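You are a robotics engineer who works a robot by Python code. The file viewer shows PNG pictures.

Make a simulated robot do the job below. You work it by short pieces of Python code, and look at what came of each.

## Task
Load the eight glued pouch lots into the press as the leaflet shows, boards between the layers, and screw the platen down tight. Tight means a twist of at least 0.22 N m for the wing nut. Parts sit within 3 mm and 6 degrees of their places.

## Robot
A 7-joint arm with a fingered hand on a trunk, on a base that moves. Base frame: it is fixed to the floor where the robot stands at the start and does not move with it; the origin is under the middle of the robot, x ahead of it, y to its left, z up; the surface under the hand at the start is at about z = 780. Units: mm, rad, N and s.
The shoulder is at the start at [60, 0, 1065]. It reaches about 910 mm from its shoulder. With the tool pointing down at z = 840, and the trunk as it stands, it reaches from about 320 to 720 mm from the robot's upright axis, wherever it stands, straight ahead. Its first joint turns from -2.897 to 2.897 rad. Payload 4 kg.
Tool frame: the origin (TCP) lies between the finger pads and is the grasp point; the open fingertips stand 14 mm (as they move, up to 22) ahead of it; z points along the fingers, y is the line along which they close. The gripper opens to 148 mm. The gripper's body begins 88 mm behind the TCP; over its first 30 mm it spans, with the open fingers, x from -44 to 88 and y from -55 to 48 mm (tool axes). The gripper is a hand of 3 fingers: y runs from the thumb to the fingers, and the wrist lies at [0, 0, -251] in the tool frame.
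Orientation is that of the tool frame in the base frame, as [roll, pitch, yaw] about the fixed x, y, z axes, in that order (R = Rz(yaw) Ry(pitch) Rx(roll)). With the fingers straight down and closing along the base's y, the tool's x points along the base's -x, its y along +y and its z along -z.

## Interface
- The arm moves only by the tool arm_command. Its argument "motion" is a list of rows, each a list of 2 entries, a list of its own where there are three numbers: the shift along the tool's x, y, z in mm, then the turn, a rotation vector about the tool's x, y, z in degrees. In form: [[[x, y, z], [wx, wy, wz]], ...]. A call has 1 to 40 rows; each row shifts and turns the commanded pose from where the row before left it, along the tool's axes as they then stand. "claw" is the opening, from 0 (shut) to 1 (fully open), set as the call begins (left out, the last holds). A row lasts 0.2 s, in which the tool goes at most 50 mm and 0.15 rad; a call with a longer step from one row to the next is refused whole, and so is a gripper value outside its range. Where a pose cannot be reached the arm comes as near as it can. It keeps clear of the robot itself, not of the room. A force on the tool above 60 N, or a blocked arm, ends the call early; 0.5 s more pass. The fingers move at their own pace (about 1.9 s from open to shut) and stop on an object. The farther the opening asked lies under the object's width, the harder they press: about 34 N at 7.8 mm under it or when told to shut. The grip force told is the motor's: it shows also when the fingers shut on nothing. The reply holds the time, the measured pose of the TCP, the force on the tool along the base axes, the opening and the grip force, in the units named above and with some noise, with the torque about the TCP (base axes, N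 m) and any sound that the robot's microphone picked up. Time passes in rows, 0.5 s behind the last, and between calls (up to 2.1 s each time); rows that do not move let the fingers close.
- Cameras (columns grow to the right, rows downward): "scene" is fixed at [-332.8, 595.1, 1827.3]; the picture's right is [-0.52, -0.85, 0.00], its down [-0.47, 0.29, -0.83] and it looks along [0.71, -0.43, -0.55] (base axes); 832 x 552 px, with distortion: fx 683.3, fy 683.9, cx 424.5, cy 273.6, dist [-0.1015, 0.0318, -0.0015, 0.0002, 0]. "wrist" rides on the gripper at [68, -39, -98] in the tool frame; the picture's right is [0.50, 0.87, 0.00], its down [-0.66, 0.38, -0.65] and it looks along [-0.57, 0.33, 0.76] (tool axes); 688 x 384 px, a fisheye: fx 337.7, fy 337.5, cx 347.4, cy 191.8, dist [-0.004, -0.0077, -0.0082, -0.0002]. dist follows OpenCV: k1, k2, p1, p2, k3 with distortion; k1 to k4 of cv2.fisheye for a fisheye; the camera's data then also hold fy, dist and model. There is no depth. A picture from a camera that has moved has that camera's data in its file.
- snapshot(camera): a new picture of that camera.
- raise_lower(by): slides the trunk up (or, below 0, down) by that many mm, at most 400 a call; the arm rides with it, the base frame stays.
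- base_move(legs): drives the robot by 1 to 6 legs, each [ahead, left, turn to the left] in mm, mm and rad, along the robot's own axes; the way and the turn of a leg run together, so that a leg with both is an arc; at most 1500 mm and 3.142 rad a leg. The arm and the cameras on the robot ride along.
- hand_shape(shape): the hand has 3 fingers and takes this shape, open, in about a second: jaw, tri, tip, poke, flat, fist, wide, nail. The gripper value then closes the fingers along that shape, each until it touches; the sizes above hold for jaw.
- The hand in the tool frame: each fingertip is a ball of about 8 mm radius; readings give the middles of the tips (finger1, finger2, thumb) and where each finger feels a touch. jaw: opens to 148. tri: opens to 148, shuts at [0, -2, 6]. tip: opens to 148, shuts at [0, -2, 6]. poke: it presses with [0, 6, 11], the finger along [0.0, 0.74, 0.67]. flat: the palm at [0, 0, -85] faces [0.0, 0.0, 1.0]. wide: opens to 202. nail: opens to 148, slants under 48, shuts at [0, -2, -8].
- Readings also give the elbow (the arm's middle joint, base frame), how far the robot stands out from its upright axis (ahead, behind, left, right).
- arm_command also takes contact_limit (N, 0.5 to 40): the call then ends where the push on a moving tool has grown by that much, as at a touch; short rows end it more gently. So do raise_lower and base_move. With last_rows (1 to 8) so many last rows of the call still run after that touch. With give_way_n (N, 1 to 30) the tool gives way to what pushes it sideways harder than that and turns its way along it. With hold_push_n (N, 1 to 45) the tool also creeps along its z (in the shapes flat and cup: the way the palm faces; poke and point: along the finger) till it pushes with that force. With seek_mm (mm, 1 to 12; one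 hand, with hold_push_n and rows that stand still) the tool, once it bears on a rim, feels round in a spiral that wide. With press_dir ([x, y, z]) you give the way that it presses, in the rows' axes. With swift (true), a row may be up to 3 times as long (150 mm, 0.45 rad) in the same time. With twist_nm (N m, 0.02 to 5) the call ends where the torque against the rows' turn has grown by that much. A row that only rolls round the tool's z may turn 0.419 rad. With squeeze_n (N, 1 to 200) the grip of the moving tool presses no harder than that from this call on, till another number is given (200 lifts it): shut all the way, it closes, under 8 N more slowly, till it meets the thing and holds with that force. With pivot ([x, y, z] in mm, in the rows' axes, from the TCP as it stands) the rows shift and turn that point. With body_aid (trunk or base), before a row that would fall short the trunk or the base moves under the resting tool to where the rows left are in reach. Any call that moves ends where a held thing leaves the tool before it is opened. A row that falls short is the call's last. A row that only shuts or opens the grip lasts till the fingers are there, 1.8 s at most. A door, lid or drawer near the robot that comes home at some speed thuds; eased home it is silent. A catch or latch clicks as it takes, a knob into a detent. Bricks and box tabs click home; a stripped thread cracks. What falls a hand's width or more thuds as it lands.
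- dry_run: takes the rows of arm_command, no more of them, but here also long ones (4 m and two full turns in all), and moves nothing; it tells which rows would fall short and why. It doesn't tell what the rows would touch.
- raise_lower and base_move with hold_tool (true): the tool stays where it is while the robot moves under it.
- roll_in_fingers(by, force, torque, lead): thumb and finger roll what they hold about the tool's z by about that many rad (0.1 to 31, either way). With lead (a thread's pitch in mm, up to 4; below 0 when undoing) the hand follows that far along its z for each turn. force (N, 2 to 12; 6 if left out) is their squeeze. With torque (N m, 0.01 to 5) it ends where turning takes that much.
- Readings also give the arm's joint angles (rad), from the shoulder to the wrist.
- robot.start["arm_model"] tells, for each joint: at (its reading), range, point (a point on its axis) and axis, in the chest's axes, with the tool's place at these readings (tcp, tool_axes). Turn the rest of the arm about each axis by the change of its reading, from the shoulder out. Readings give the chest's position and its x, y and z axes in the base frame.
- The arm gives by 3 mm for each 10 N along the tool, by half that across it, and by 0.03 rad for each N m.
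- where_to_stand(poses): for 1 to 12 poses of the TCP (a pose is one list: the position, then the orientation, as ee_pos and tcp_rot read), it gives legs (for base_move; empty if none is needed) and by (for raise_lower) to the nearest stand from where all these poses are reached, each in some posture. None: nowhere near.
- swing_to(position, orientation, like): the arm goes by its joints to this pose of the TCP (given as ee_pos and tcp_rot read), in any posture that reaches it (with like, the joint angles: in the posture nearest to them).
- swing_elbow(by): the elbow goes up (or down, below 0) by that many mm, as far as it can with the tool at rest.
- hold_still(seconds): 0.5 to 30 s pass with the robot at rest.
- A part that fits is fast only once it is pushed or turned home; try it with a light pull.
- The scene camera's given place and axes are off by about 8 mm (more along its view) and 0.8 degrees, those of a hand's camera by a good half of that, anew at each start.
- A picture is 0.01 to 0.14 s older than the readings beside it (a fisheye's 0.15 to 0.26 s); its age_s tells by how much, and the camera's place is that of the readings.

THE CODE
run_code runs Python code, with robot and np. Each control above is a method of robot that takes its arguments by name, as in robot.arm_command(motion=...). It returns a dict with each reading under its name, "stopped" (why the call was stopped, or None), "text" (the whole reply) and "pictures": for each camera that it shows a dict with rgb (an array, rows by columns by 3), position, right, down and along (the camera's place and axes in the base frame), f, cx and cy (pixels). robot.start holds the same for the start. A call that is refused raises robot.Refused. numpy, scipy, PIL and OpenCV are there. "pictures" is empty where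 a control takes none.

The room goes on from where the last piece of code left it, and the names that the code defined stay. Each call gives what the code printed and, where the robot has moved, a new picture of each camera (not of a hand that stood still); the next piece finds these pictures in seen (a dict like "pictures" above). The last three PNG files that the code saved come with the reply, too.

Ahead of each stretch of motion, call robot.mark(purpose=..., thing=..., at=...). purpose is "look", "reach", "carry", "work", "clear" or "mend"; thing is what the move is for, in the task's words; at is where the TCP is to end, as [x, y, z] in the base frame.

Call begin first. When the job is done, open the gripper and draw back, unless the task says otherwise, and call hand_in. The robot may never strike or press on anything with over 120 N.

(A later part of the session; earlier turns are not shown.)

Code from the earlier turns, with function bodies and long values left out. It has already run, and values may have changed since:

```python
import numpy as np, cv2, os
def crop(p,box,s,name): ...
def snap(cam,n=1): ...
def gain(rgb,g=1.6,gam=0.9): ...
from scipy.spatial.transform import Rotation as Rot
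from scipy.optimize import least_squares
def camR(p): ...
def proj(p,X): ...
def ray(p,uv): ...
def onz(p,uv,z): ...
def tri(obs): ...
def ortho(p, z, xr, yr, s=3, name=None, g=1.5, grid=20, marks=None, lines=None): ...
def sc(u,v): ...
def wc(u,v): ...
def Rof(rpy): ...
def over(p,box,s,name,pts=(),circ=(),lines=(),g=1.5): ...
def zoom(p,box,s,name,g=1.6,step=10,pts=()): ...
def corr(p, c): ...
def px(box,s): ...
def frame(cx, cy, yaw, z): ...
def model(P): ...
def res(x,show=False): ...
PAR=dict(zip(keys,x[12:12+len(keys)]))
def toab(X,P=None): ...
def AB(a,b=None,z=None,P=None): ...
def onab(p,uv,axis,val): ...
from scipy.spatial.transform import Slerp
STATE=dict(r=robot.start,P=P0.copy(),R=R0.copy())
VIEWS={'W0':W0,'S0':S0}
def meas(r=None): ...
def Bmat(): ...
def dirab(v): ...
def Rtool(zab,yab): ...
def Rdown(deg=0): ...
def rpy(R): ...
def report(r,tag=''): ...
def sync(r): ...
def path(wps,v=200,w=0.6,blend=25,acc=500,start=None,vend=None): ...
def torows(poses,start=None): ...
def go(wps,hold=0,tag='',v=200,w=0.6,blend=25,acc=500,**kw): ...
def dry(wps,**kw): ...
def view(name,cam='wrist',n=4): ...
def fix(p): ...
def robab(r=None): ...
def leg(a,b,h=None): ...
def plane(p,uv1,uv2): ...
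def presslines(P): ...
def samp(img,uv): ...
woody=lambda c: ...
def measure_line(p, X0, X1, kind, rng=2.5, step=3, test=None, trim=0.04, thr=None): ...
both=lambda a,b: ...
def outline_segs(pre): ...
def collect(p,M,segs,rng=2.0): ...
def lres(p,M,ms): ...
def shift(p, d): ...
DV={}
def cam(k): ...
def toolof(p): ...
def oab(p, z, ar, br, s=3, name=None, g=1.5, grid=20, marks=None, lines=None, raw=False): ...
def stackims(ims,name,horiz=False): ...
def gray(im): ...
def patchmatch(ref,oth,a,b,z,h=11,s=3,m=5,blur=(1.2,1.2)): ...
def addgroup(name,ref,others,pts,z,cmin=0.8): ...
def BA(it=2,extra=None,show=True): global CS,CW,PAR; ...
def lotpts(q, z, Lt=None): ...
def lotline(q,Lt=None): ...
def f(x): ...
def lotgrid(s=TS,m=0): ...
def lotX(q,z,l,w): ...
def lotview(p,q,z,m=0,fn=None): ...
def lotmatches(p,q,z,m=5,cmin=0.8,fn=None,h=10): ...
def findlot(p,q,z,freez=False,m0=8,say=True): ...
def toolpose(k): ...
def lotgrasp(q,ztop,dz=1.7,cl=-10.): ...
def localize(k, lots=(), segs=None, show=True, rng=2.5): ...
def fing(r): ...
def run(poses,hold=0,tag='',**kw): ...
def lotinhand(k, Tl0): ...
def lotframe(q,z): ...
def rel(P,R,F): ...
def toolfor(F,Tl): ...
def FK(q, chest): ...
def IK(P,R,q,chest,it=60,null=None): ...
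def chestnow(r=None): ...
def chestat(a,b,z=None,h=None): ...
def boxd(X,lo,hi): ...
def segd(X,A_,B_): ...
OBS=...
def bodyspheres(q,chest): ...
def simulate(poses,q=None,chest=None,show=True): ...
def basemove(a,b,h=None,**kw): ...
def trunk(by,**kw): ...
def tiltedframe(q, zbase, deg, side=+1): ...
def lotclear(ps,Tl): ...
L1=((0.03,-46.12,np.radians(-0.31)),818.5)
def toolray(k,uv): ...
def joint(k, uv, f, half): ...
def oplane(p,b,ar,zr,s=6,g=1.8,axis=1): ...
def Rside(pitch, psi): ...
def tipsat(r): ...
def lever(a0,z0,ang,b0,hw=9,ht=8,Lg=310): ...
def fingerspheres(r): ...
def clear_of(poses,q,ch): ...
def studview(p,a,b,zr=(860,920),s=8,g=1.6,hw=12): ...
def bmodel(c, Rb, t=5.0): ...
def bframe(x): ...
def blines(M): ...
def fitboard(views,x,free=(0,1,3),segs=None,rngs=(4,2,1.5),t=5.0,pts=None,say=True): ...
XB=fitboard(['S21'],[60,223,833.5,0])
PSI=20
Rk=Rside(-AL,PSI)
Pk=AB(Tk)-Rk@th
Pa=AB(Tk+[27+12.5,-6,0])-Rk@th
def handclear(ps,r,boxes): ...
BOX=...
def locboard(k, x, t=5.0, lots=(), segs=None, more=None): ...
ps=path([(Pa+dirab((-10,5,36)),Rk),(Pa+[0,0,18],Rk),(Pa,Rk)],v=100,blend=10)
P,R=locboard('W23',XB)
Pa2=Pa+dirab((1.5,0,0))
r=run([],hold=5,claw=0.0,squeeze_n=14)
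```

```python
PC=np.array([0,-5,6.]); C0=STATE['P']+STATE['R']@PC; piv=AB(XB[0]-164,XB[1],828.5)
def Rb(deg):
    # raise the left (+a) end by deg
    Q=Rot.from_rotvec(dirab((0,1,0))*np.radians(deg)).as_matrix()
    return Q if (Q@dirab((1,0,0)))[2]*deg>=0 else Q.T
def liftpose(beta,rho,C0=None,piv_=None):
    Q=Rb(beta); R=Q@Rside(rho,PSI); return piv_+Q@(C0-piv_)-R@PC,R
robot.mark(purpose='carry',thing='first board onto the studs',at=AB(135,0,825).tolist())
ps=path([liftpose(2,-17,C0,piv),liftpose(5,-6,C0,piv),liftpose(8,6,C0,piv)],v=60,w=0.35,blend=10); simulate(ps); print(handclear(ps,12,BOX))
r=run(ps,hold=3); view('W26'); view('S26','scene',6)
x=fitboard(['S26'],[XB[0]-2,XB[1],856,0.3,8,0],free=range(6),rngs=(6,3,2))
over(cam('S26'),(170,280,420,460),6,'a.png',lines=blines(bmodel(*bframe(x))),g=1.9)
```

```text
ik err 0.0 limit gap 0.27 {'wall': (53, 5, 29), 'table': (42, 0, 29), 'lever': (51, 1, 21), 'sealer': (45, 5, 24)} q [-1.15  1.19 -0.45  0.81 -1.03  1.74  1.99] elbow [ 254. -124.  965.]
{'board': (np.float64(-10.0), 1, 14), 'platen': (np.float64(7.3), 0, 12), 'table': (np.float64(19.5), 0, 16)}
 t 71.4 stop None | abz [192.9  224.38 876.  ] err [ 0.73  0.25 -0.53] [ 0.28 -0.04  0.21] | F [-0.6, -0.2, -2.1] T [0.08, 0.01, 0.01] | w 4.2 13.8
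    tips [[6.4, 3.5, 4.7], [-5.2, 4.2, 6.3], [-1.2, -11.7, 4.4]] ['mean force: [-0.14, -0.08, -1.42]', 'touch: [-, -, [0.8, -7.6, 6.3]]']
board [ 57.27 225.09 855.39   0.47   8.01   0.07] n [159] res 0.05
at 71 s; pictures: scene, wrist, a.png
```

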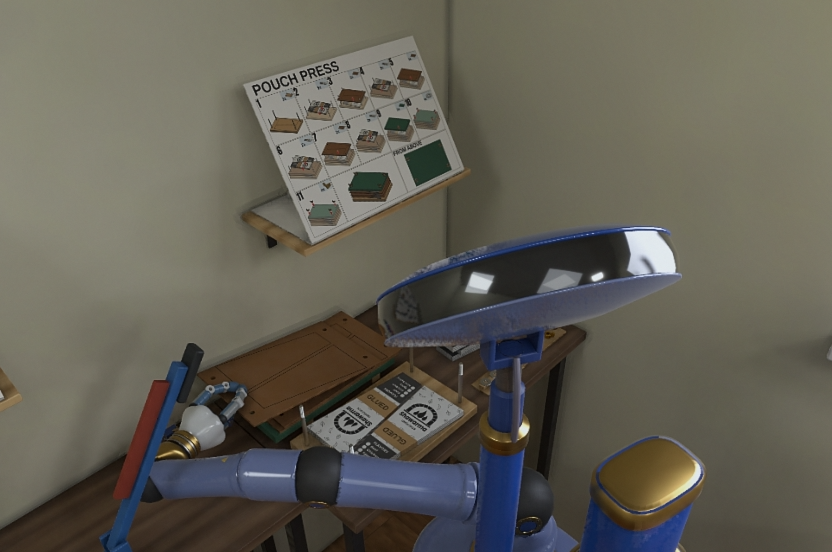

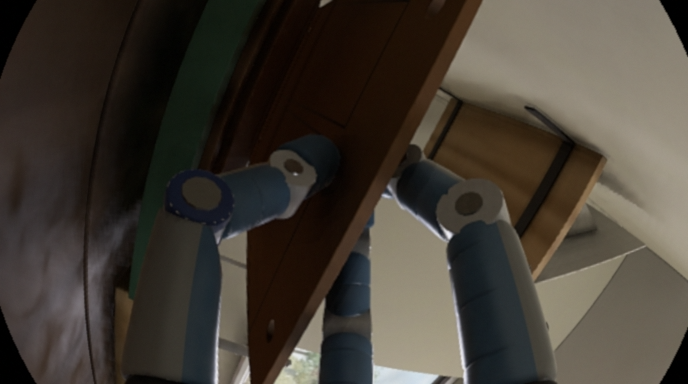

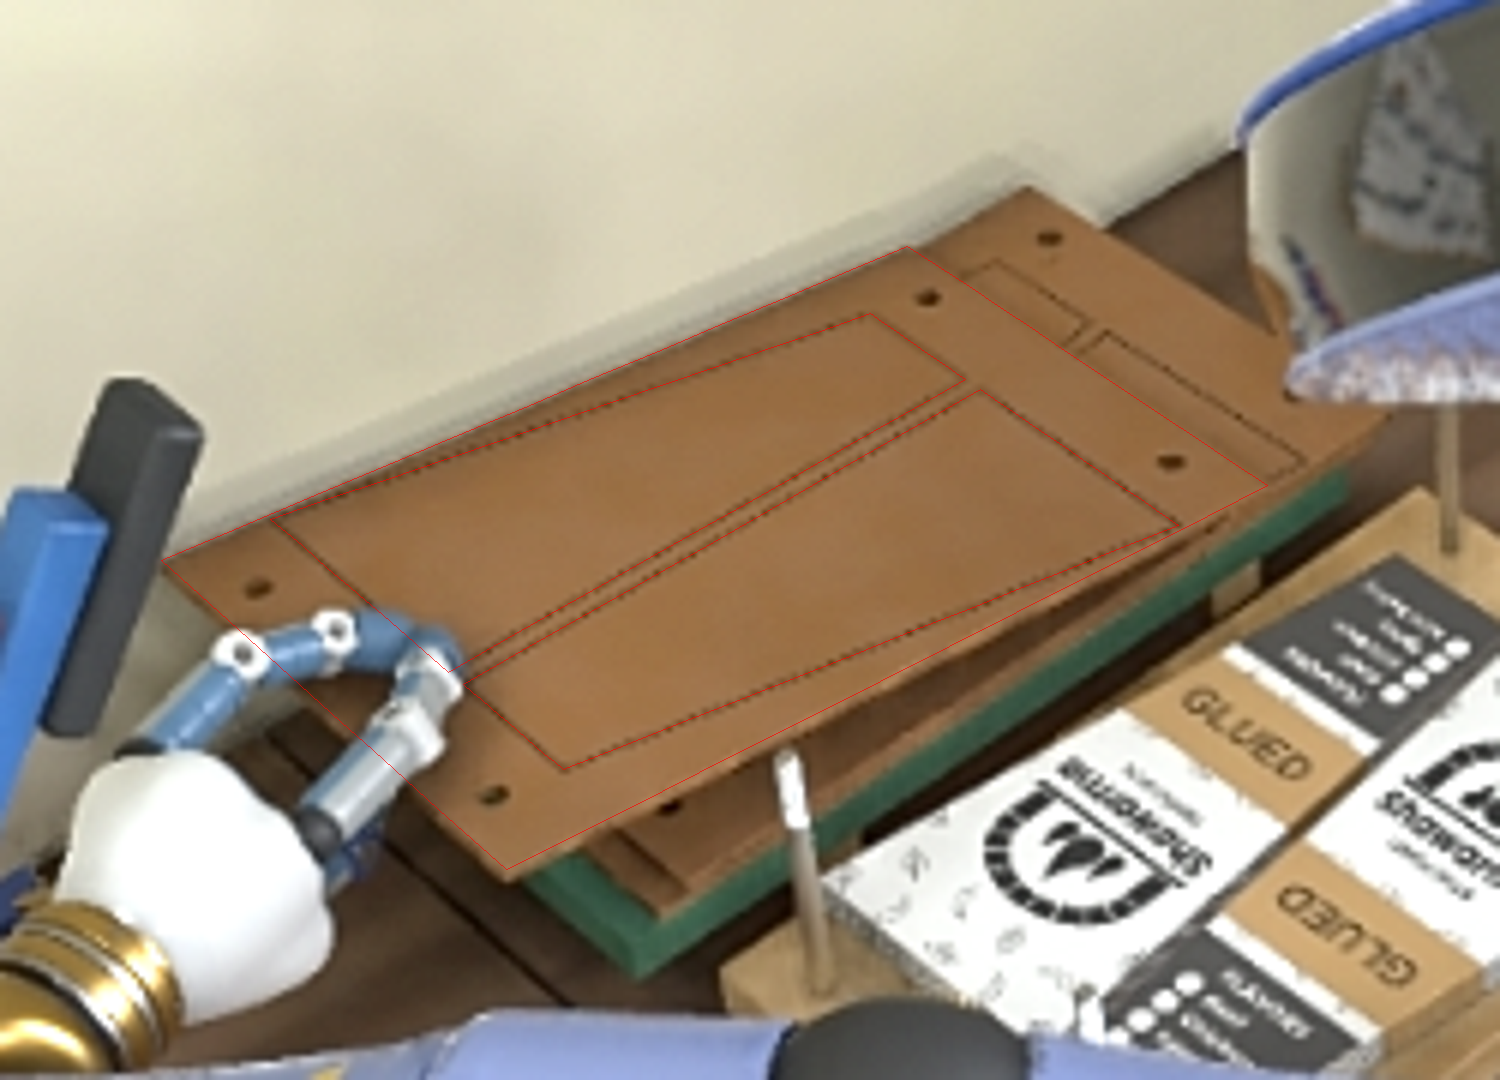

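```python
ps=path([liftpose(10.5,20,C0+dirab((0,-3,0)),piv)],v=60,w=0.3); simulate(ps)
r=run(ps,hold=3); view('W27'); view('S27','scene',6)
x=fitboard(['S27'],[XB[0]-4,XB[1],863,0.3,10.3,0],free=range(6),rngs=(6,3,2)); print('far end z',x[2]-5-164*np.sin(np.radians(x[4])))
over(cam('S27'),(170,280,420,460),6,'a.png',lines=blines(bmodel(*bframe(x))),g=1.9)
```

```text
ik err 0.0 limit gap 0.22 {'wall': (51, 3, 29), 'table': (26, 3, 24), 'sealer': (45, 0, 24)} q [-1.17  1.27 -0.53  0.82 -1.12  1.78  2.01] elbow [ 262. -125.  943.]
 t 72.9 stop None | abz [193.71 221.07 888.4 ] err [0.17 2.25 0.48] [ 0.32 -0.17  0.23] | F [0.1, 0.1, -1.8] T [0.19, 0.07, 0.02] | w 4.4 14.5
    tips [[5.8, 5.4, 5.6], [-5.2, 4.2, 6.3], [0.3, -10.9, 5.1]] ['mean force: [-0.11, 0.12, -2.17]', 'touch: [[24.6, 6.6, -18.0], [-34.0, 11.2, -40.9], [0.0, -7.2, 7.6]]']
board [ 55.27 222.81 865.65   0.54   9.3    3.93] n [162] res 0.05
far end z 834.1436046534752
at 73 s; pictures: scene, wrist, a.png
```

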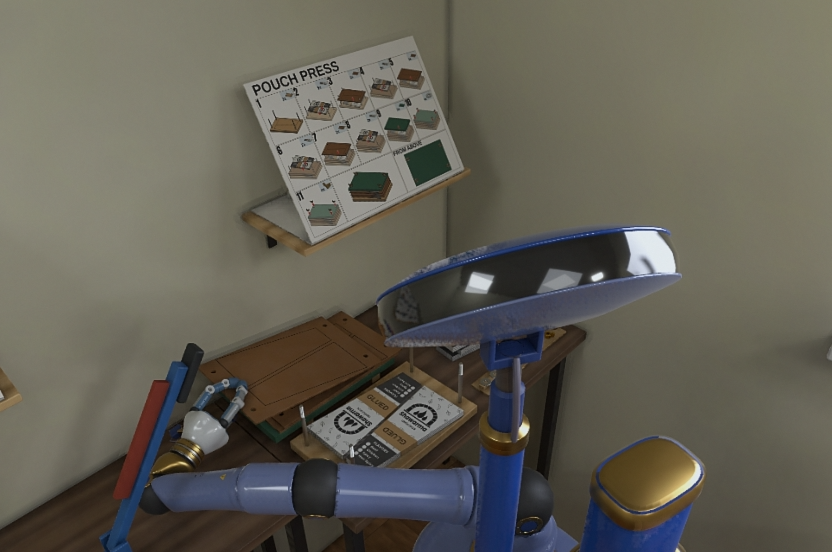

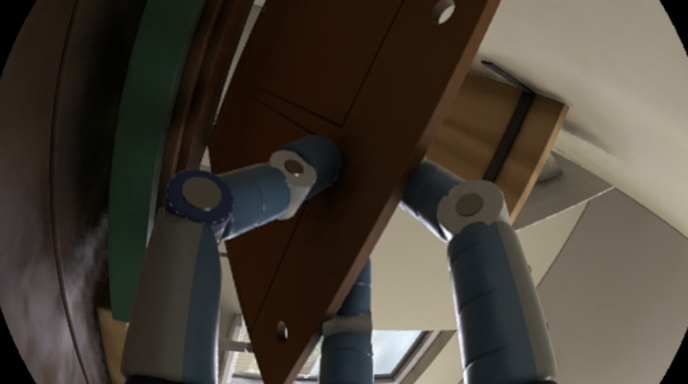

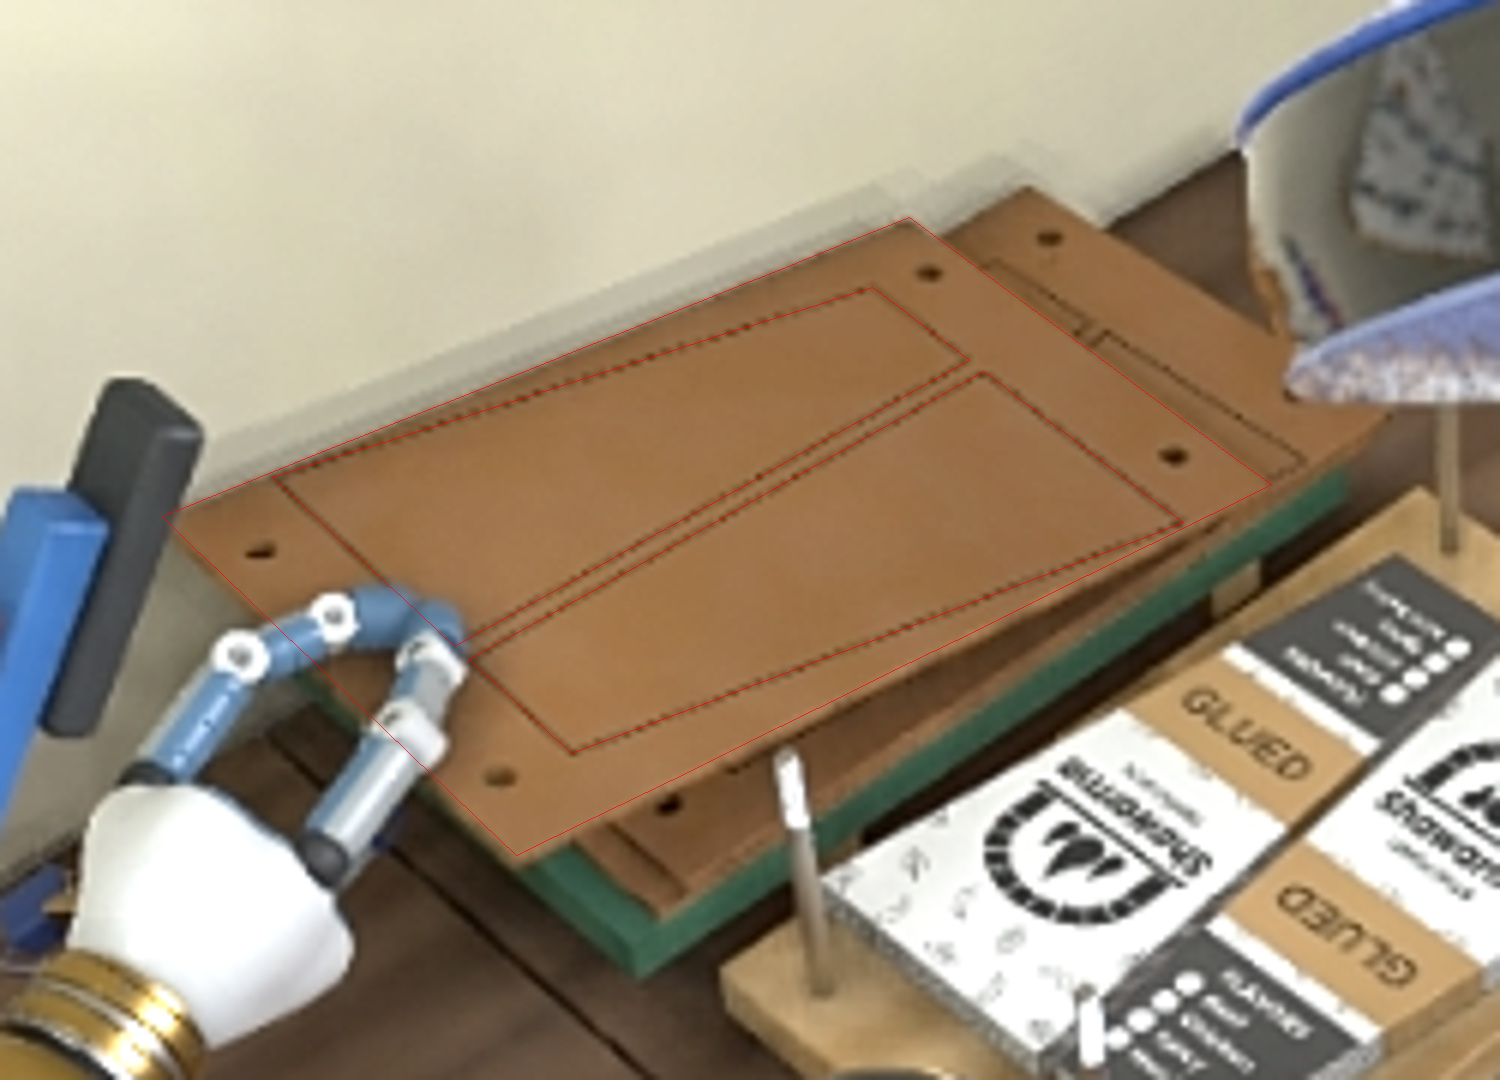

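```python
P,R=STATE['P'],STATE['R']; TB=rel(P,R,bframe(x)); print(TB)
Pl,Rl=toolfor(bframe([56,212,928,0,0,0]),TB); print(toab(Pl))
Pm,Rm=toolfor(bframe([56,219,890,0.3,5.5,2]),TB)
ps=path([(Pm,Rm),(Pl,Rl)],v=60,w=0.3); simulate(ps)
run([],hold=1,claw=0.0,squeeze_n=200)
r=run(ps,hold=3); view('W28'); view('S28','scene',6); print(r['joint angles'],toab(r['elbow']))
x=fitboard(['S28'],[56,212,926,0,1,0],free=range(6),rngs=(7,4,2,1.5))
over(cam('S28'),(170,250,420,440),6,'a.png',lines=blines(bmodel(*bframe(x))),g=1.9)
```

```text
(array([-44.88, -41.91, 123.74]), array([[ 0.34,  0.94, -0.06],
       [ 0.3 , -0.05,  0.95],
       [-0.89,  0.34,  0.3 ]]))
[194.12 209.76 928.16]
ik err 0.1 limit gap 0.23 {'wall': (54, 0, 29), 'table': (28, 0, 24), 'sealer': (49, 0, 24)} q [-1.24  1.2  -0.59  0.97 -1.21  1.76  1.92] elbow [ 270. -143.  966.]
 t 73.5 stop None | abz [193.78 221.2  888.5 ] err [0.27 2.35 0.58] [ 0.57 -0.13  0.24] | F [-0.1, 0.0, -2.5] T [0.25, 0.09, -0.02] | w 5.2 33.8
    tips [[5.7, 4.7, 4.6], [-5.2, 4.2, 6.3], [-0.2, -10.3, 4.0]] ['mean force: [0.16, 0.28, -2.46]', 'touch: [[24.3, 7.8, -18.3], [-33.3, 11.0, -40.7], [0.6, -5.4, 5.1]]']
 t 75.3 stop None | abz [196.23 210.46 927.7 ] err [ 0.12  2.22 -0.46] [ 0.26 -0.01  0.03] | F [0.6, -0.1, -2.7] T [0.34, 0.11, -0.01] | w 5.1 34.0
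    tips [[5.7, 4.7, 4.6], [-5.2, 4.2, 6.3], [-0.2, -10.3, 4.0]] ['mean force: [0.24, 0.1, -2.84]', 'touch: [[25.6, 8.7, -20.3], [-32.7, 11.0, -41.3], [0.4, -5.7, 4.8]]']
[-1.222, 1.194, -0.548, 0.949, -1.239, 1.784, 1.92] [ 268.07 -141.21  968.  ]
board [ 58.33 211.94 926.27   0.05   0.78   1.11] n [180] res 0.03
at 75 s; pictures: scene, wrist, a.png
```

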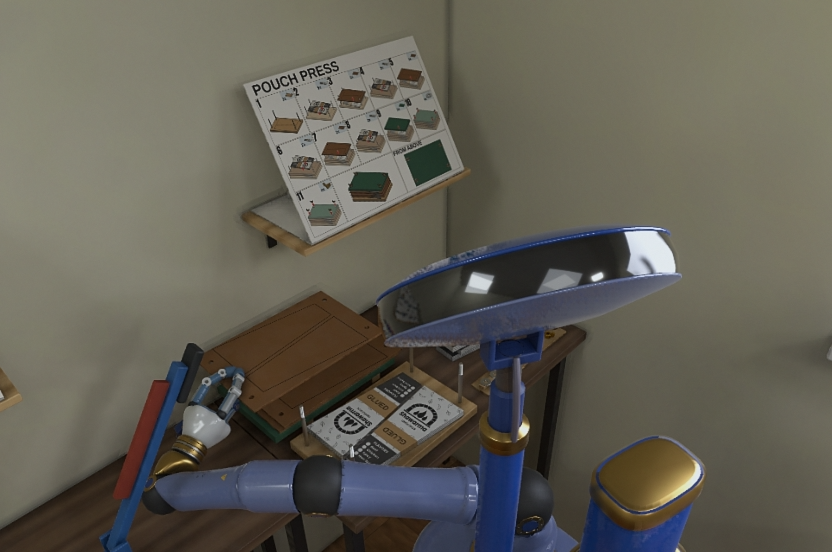

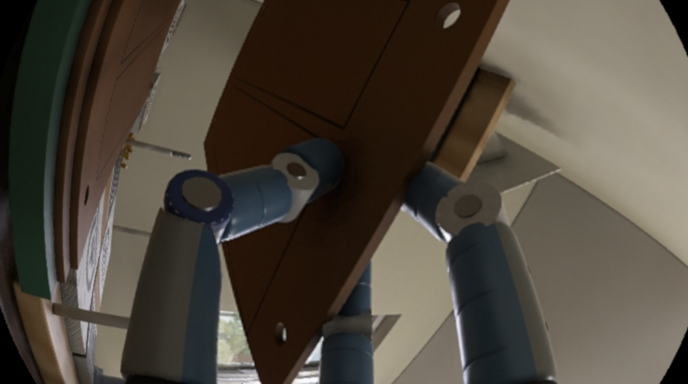

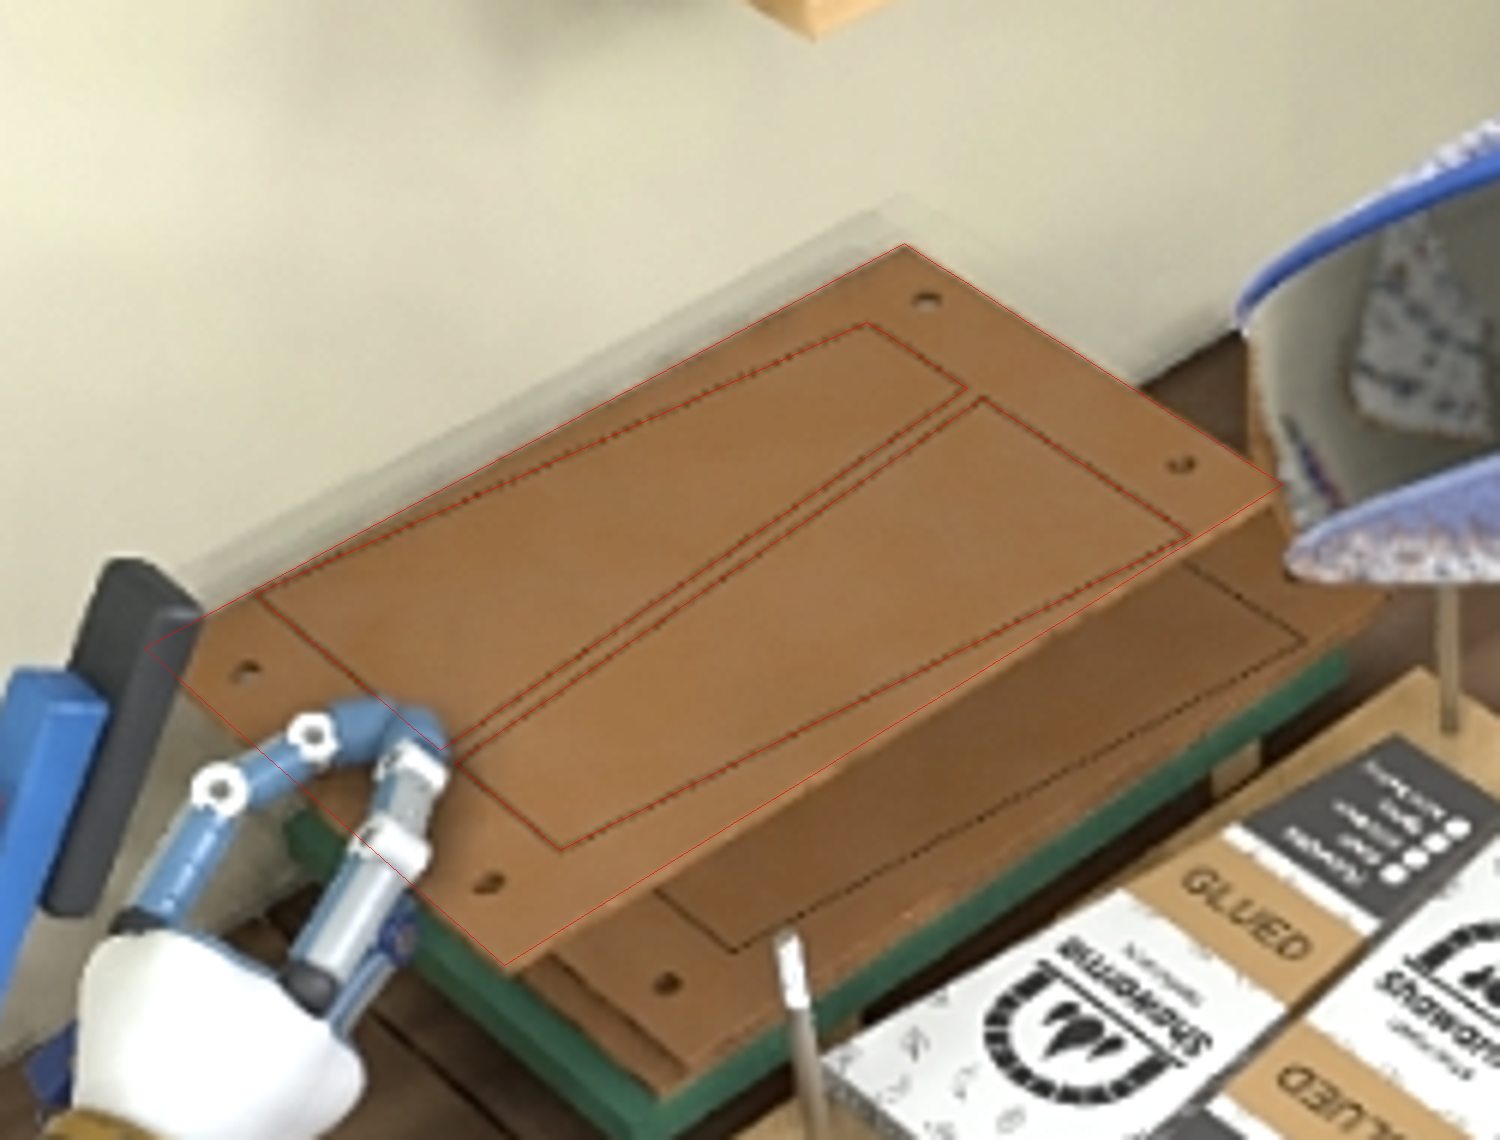

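```python
P,R=STATE['P'],STATE['R']; TB=rel(P,R,bframe(x))
wp=[toolfor(bframe(v),TB) for v in([56,150,930,0,0,0],[45,15,929,0,0,0],[0,0,925,0,0,0])]
ps=path(wp,v=110,w=0.3,blend=20,acc=200); q=simulate(ps); print(len(ps))
S_,rad=fingerspheres(10); print(min((OBS['studs'](toab(P+S_[12:]@R.T))-rad[12:]).min() for P,R in ps))
qq=np.array(STATE['r']['joint angles']); dm=[]
for P,R in ps:
    qq,_=IK(P,R,qq,chestnow()); X,rad=bodyspheres(qq,chestnow()); c=toab(P+R@TB[0]); dm.append((boxd(X[:24],c-[164,103,5],c+[164,103,0])-rad[:24]).min())
print(np.round(dm)); print(robot.dry_run(motion=torows(ps))['text'])
```

```text
ik err 0.0 limit gap 0.12 {'table': (35, 7, 24), 'sealer': (50, 1, 24), 'studs': (43, 13, 28)} q [-1.62  0.74 -0.52  1.96 -1.09  1.85  2.43] elbow [ 255. -271. 1098.]
14
19.78014134048658
[125. 125. 125. 124. 123. 121. 120. 118. 117. 115. 117. 121. 124. 126.]
every row is in reach
fingertips at the last pose, as now bent (base frame): [[516.0, 294.0, 931.0], [509.0, 287.0, 931.0], [514.0, 287.0, 916.0]]
at 75 s; pictures: scene, wrist
```

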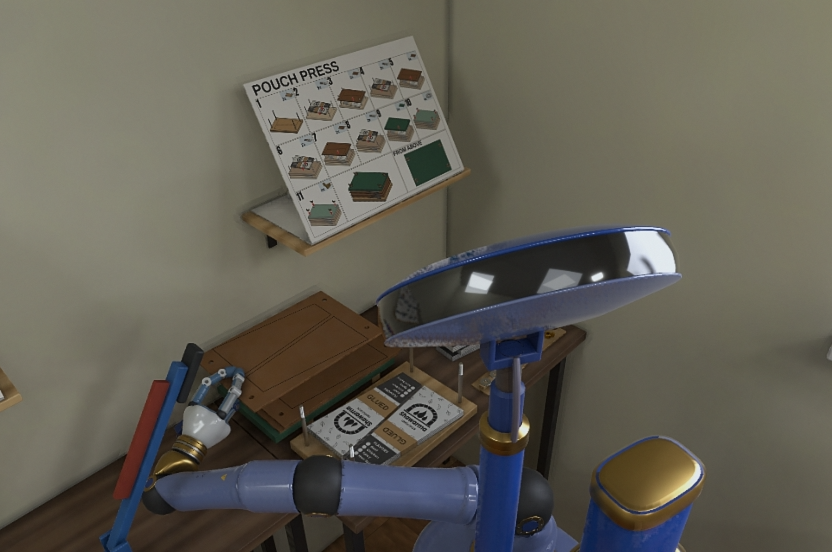

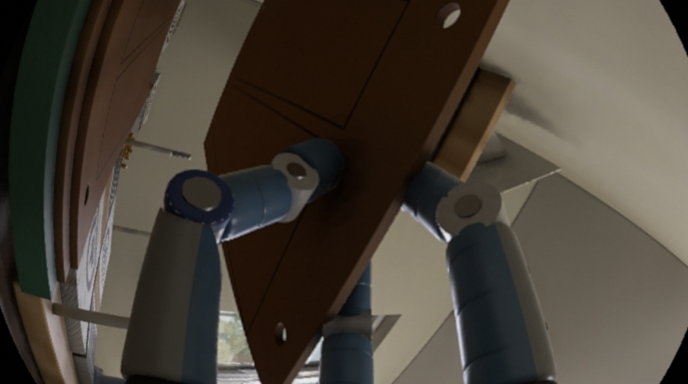

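```python
r=run(ps,hold=3); view('W29',n=8); view('S29','scene',8); print(r['joint angles'],toab(r['elbow']))
x=fitboard(['S29'],[0,0,925,0,0,0],free=range(6),rngs=(4,2,1.5))
M=bmodel(*bframe(x))
over(cam('S29'),(250,280,500,500),6,'a.png',lines=blines(M),g=1.9)
over(cam('W29'),(0,0,688,384),2.3,'b.png',lines=[[M[k] for k in('uNR','uNL','uFL','uFR','uNR')]]+presslines(PAR)[-4:],pts=[M['g'+k] for k in('NR','NL','FR','FL')],g=2.2)
```

```text
t 79.2 stop None | abz [135.93  -3.52 925.2 ] err [-1.25 -0.21  0.1 ] [ 0.32 -0.17  0.01] | F [-0.2, 0.1, -2.1] T [0.39, 0.08, 0.03] | w 5.2 34.1
    tips [[5.7, 4.7, 4.6], [-3.4, 4.3, 5.5], [-0.2, -10.3, 4.0]] ['mean force: [-0.03, -0.13, -2.9]', 'touch: [[25.3, 8.0, -20.2], [-33.5, 10.8, -40.4], [0.5, -5.3, 4.5]]']
[-1.791, 0.829, -0.738, 1.957, -1.005, 1.719, 2.349] [ 279.44 -306.65 1074.7 ]
board [ -0.76  -0.66 924.19  -0.11  -0.27  -0.29] n [175] res 0.03
at 79 s; pictures: scene, wrist, a.png, b.png
```

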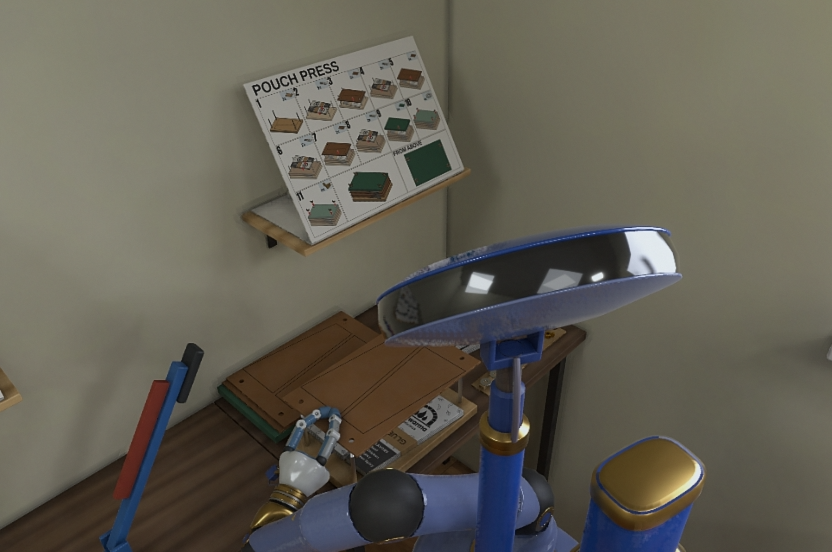

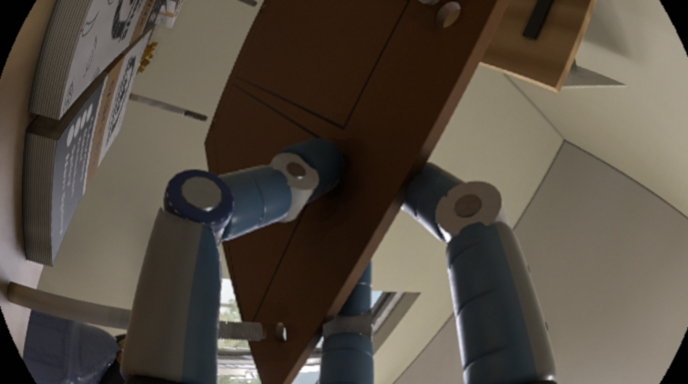

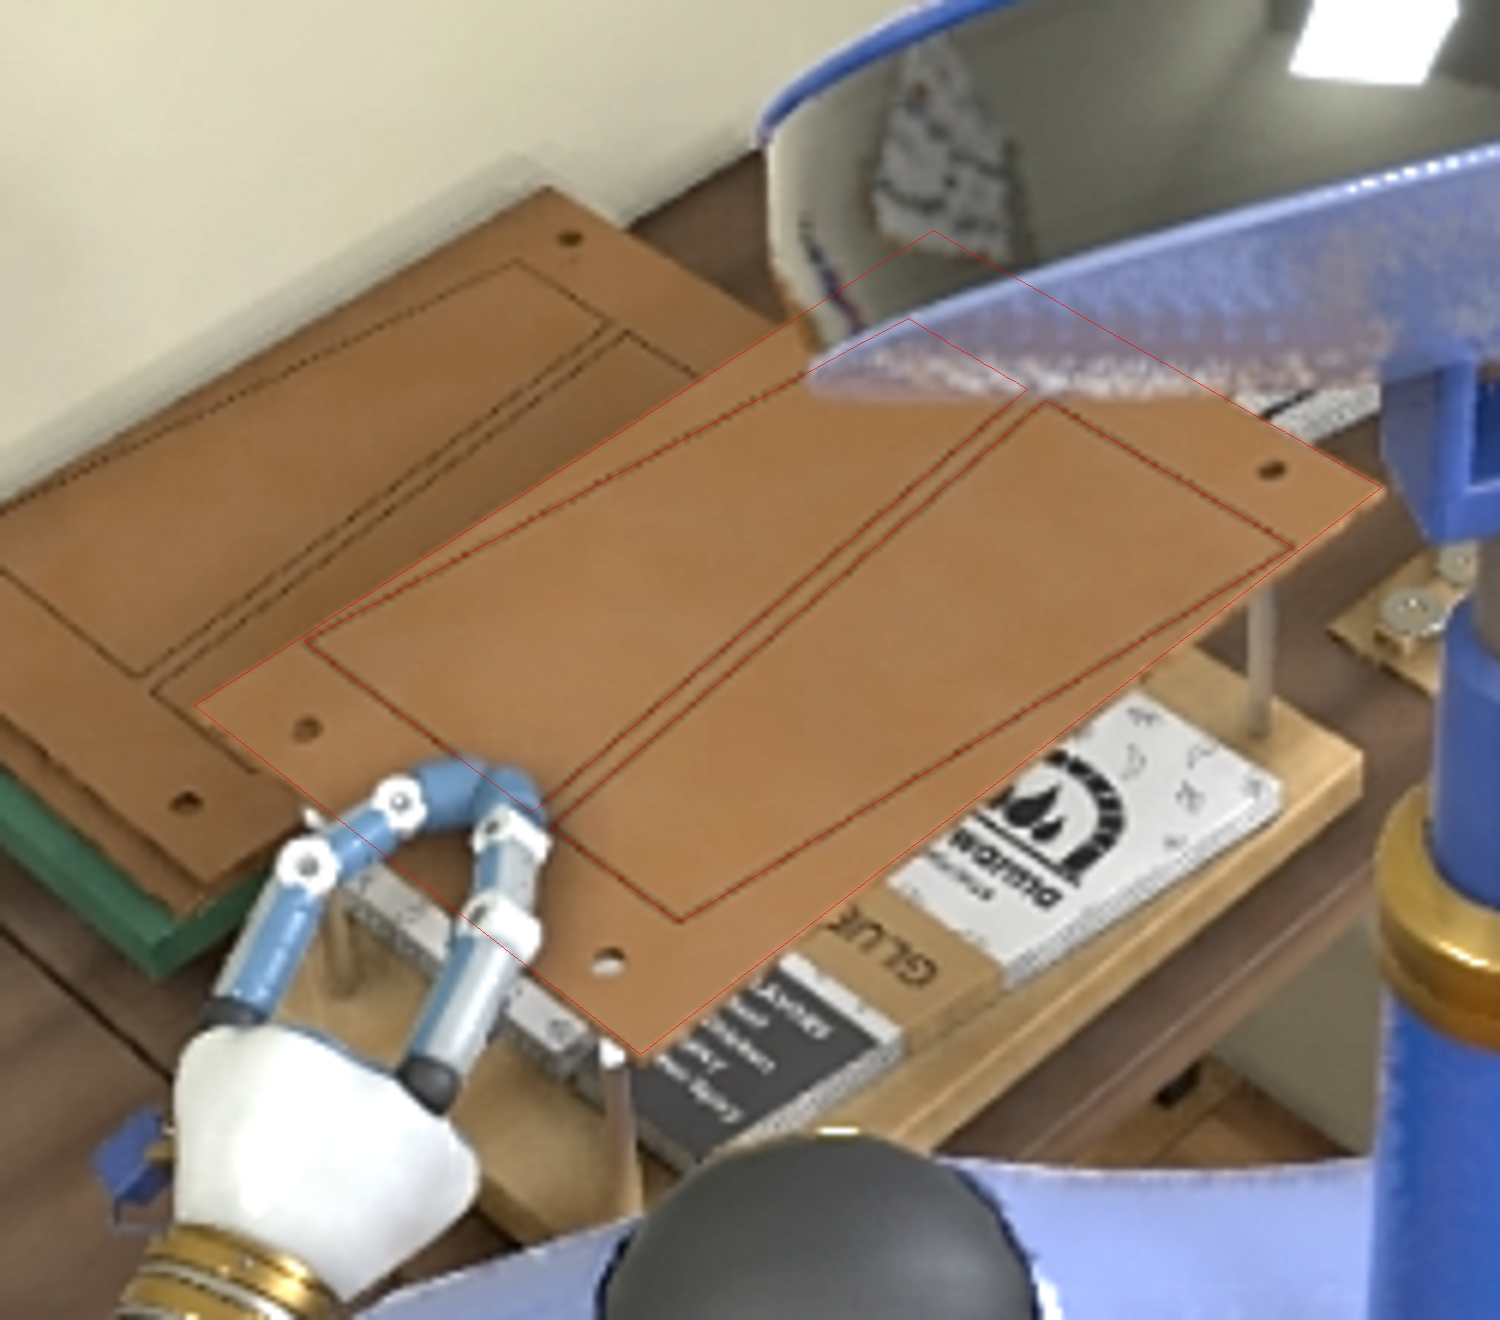

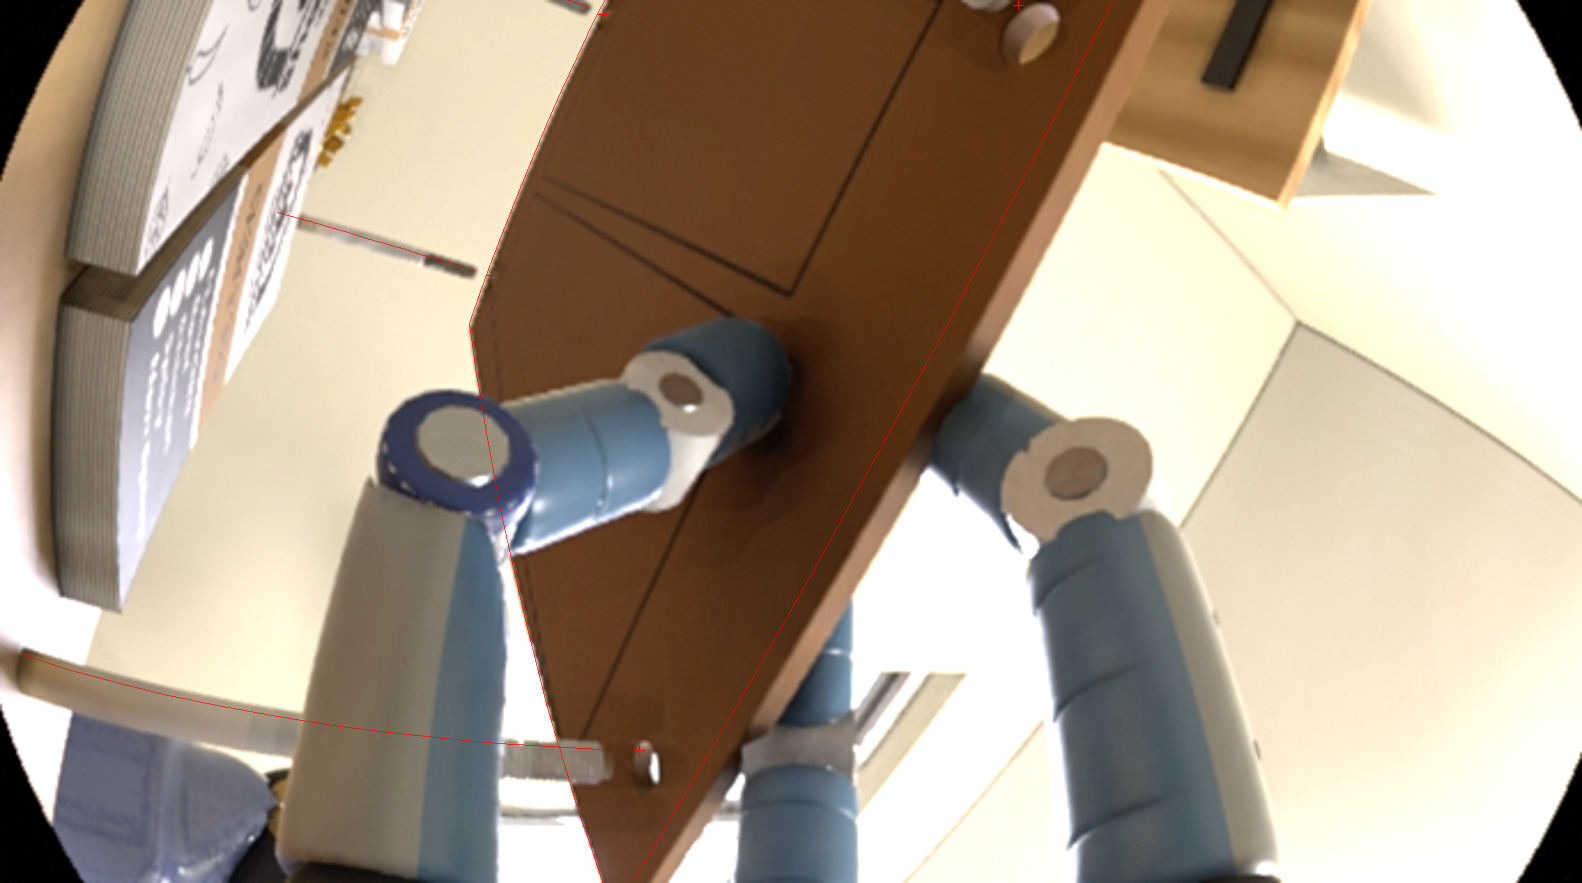

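```python
STOP=911.8
def measure_stud(p,a,b,z0,z1,rng=5,n=24,thr=10):
    z=np.linspace(z0,z1,n); X=AB(a,b,z); uv=proj(p,X); T=proj(p,X+[0,0,0.1])-uv; T/=np.linalg.norm(T,axis=1,keepdims=True); N=np.c_[-T[:,1],T[:,0]]
    d=X-p['position']; side=np.cross(d,[0,0,1]); side/=np.linalg.norm(side,axis=1,keepdims=True); rp=np.abs(((proj(p,X+4*side)-proj(p,X-4*side))*N).sum(1))/2
    H,Wd=p['rgb'].shape[:2]; out=[]
    for i in range(n):
        if not(rp[i]+3<uv[i,0]<Wd-rp[i]-3 and rp[i]+3<uv[i,1]<H-rp[i]-3) or (d[i]@camR(p)[2])<0.3*np.linalg.norm(d[i]): continue
        s=np.arange(-rng,rng+0.01,0.1); gs=[]
        for sg in(-1,1):
            f=lambda o:np.mean([samp(p['rgb'],(uv[i]+(s[:,None]+sg*rp[i]+o)*N[i]+k*T[i])[None])[0] for k in(-1.5,-0.5,0.5,1.5)],0)
            gs.append(np.linalg.norm(f(0.5)-f(-0.5),axis=1))
        sc_=np.sqrt(gs[0]*gs[1]); j=sc_.argmax()
        if sc_[j]>thr and 0<j<len(s)-1: out.append((*X[i],*(uv[i]+s[j]*N[i]),*N[i]))
    return np.array(out).reshape(-1,7)
def sres(p,m): return ((proj(p,m[:,:3])-m[:,3:5])*m[:,5:7]).sum(1) if len(m) else np.zeros(0)
def bmodel2(c,Rb_,t):
    M=bmodel(c,Rb_,t)
    for k in list(M):
        if k[0]=='o': M['v'+k[1:]]=M[k]-t*Rb_[:,2]
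    return M
brown=lambda c:(c[...,0]>1.35*c[...,2])
under=[('v'+n+a,'v'+n+b,'dark',lambda a,b:brown(a)&brown(b)) for n in 'NF' for a,b in('12','23','34','41')]
onebrown=lambda a,b:(brown(a)&(a[...,0]<90))|(brown(b)&(b[...,0]<90))
uedges=[('uNR','uNL','edge',onebrown),('uNR','uFR','edge',onebrown),('uNL','uFL','edge',lambda a,b:brown(a)&brown(b))]
def jointfit(kw,ks,x,wpts={},spts=[],t=5.0,zs=(825,909),rngs=(6,3,1.5),wsegs=None,ssegs=None,studs=((1,-1),(-1,-1),(-1,1),(1,1)),prior=(2,2,1.5,2.5,2.5,3)):
    # wpts: pixels of board points in the hand picture; spts: (fixed point, pixel) pairs
    x=np.array(x,float); DV.setdefault(kw,np.zeros(6)); p0=fix(VIEWS[kw])
    for rng in rngs:
        M=bmodel2(*bframe(x),t); p=cam(kw)
        mS=collect(cam(ks),M,ssegs or outline_segs('o'),rng=min(rng,2.5)); mW=collect(p,M,wsegs or under+uedges,rng=rng) if rng<rngs[0] or not wpts else []
        mT=np.concatenate([measure_stud(p,i*PAR['sa'],j*PAR['sb'],*zs,rng=rng) for i,j in studs]) if rng<rngs[0] or not spts else np.zeros((0,7))
        def f(y):
            M=bmodel2(*bframe(y[:6]),t); p=shift(p0,y[6:]); r=[lres(cam(ks),M,mS)/0.25,lres(p,M,mW)/0.6,sres(p,mT)/0.4,y[6:]/prior]
            if wpts: r.append((proj(p,np.array([M[j] for j in wpts]))-np.array(list(wpts.values()))).ravel()/0.7)
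            if spts: r.append((proj(p,np.array([a for a,b in spts]))-np.array([b for a,b in spts])).ravel()/0.7)
            return np.concatenate(r)
        sol=least_squares(f,np.r_[x,DV[kw]],loss='cauchy',f_scale=3 if rng==rngs[0] else 1.0,x_scale='jac'); x=sol.x[:6]; DV[kw]=sol.x[6:]
    M=bmodel2(*bframe(x),t); p=cam(kw); med=lambda e:np.median(np.abs(e)).round(2) if len(e) else None
    print('board',x,'D',DV[kw],'res scene',med(lres(cam(ks),M,mS)),'under',med(lres(p,M,mW)),len(lres(p,M,mW)),'studs',med(sres(p,mT)),len(mT))
    for n,(i,j) in dict(NR=(-1,-1),NL=(1,-1),FR=(-1,1),FL=(1,1)).items(): print(n,toab(M['g'+n])-[i*PAR['sa'],j*PAR['sb'],STOP],end=' ')
    print(); return x
def ring(c,Rb_,r): t=np.linspace(0,2*np.pi,17)[:,None]; return c+r*(np.cos(t)*Rb_[:,0]+np.sin(t)*Rb_[:,1])
def showjoint(kw,x,t=5.0,name='b.png',g=2.2,z0=804.4,extra=[]):
    c,Rb_=bframe(x); M=bmodel2(c,Rb_,t); Ls=[[M[k] for k in('uNR','uNL','uFL','uFR','uNR')]]+[[M['v'+n+i] for i in '12341'] for n in 'NF' if t<6]+[ring(M['g'+k],Rb_,5.25) for k in('NR','NL','FR','FL')]
    for i in(-1,1):
        for j in(-1,1): Ls+=[[AB(i*PAR['sa'],j*PAR['sb'],z0),AB(i*PAR['sa'],j*PAR['sb'],STOP)],ring(AB(i*PAR['sa'],j*PAR['sb'],STOP-1),Bmat(),4)]
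    over(cam(kw),(0,0,688,384),2.3,name,lines=Ls+extra,g=g)
K=px((0,0),2.3)
L2=((0.5,43.95,np.radians(180.25)),818.4); lp1=lotpts(L1[0],818.4); lp2=lotpts(L2[0],818.4)
x=jointfit('W29','S29',x,wpts={'gFL':K(1031,35),'gNL':K(645,764),'vF2':K(791,296),'uNR':K(470,325)},
  spts=[(AB(PAR['sa'],-PAR['sb'],STOP),K(611,763)),(AB(-PAR['sa'],-PAR['sb'],STOP),K(477,272)),(AB(-PAR['sa'],PAR['sb'],STOP),K(591,10)),(AB(PAR['sa'],-PAR['sb'],804.4),K(22,671)),(lp1['N-'],K(122,611)),(lp1['N+'],K(133,320)),(lp2['W+'],K(137,275))])
showjoint('W29',x,extra=[[lp[k] for k in('W-','W+','N+','N-','W-')] for lp in(lp1,lp2)])
```

```text
board [ -0.82  -0.49 924.01  -0.2   -0.22  -0.23] D [-1.08 -5.2   0.32  1.16  6.13  5.58] res scene 0.04 under 0.15 228 studs 0.19 38
NR [-1.08  0.02  8.06] NL [-1.09 -1.03  6.91] FR [-0.59  0.02  7.51] FL [-0.59 -1.03  6.36]
at 79 s; pictures: b.png
```

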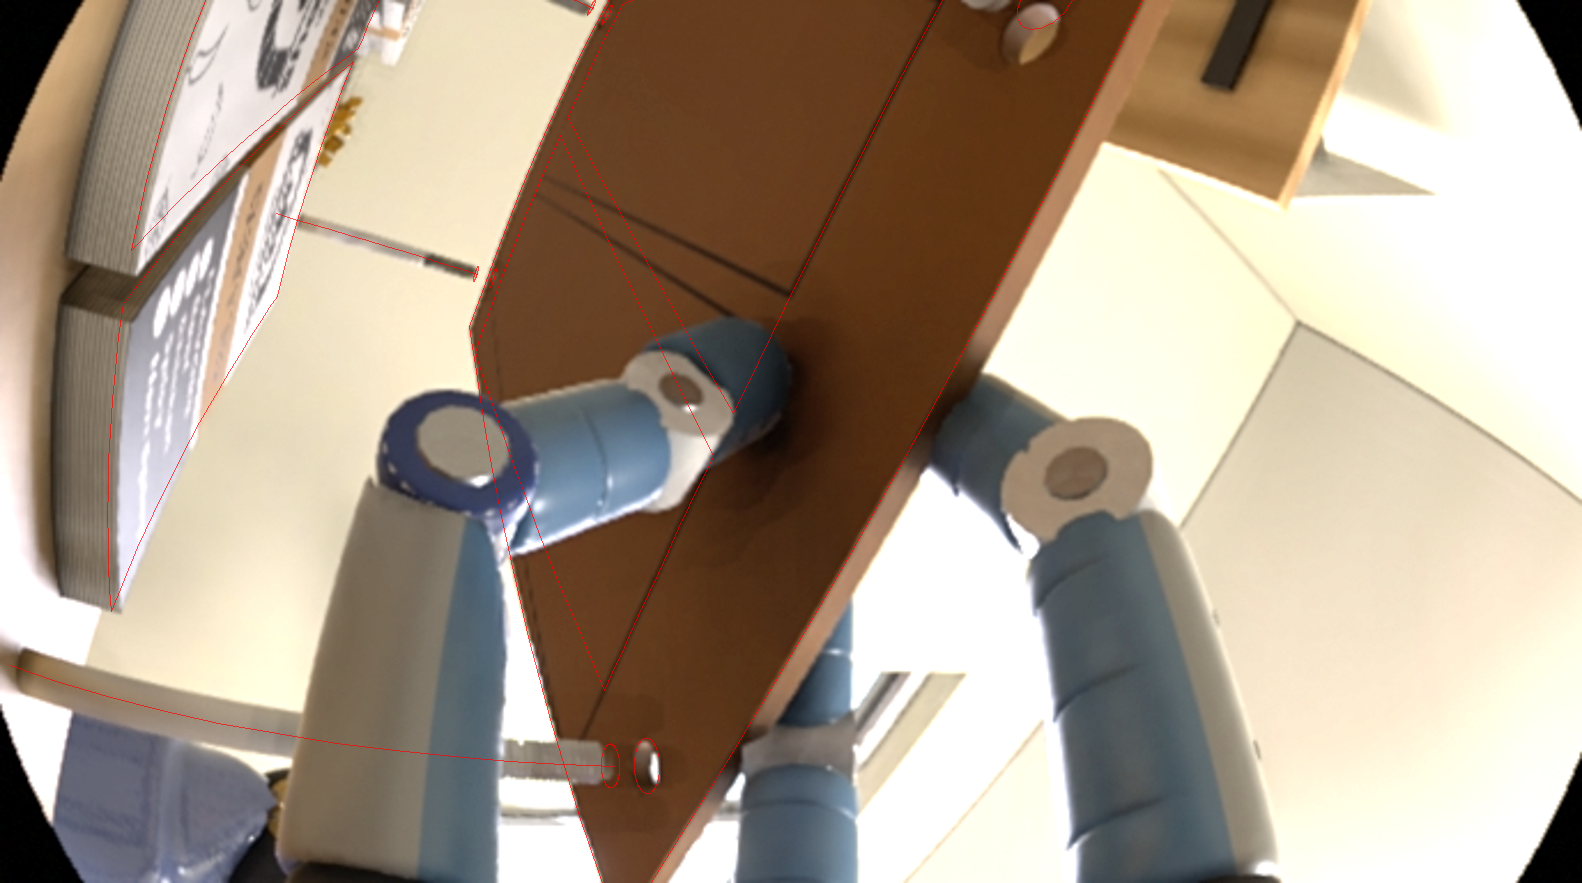

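```python
def bmodel2(c,Rb_,t):
    M=bmodel(c,Rb_,t); M2=bmodel(c-t*Rb_[:,2],Rb_*[1,-1,1],t)
    for k in M2:
        if k[0]=='o': M['v'+k[1:]]=M2[k]
    return M
DV['W29']=np.zeros(6)
sp=[(AB(PAR['sa'],-PAR['sb'],STOP),K(611,763)),(AB(-PAR['sa'],-PAR['sb'],STOP),K(477,272)),(AB(-PAR['sa'],PAR['sb'],STOP),K(591,10)),(AB(PAR['sa'],-PAR['sb'],804.4),K(22,671)),(lp1['N-'],K(122,611)),(lp1['N+'],K(133,320)),(lp2['W+'],K(137,275))]
x=jointfit('W29','S29',x,wpts={'gFL':K(1031,35),'gNL':K(645,764),'vN3':K(791,296),'uNR':K(470,325)},spts=sp)
showjoint('W29',x,extra=[[lp[k] for k in('W-','W+','N+','N-','W-')] for lp in(lp1,lp2)])
```

```text
board [ -0.21  -1.36 925.03  -0.05  -0.28  -0.35] D [ 3.47 -0.86 -1.07 -3.15  2.27 -5.63] res scene 0.04 under 0.05 291 studs 0.15 38
NR [-0.3  -1.25  9.37] NL [-0.3  -1.53  7.96] FR [-0.17 -1.25  8.5 ] FL [-0.17 -1.53  7.09]
at 79 s; pictures: b.png
```

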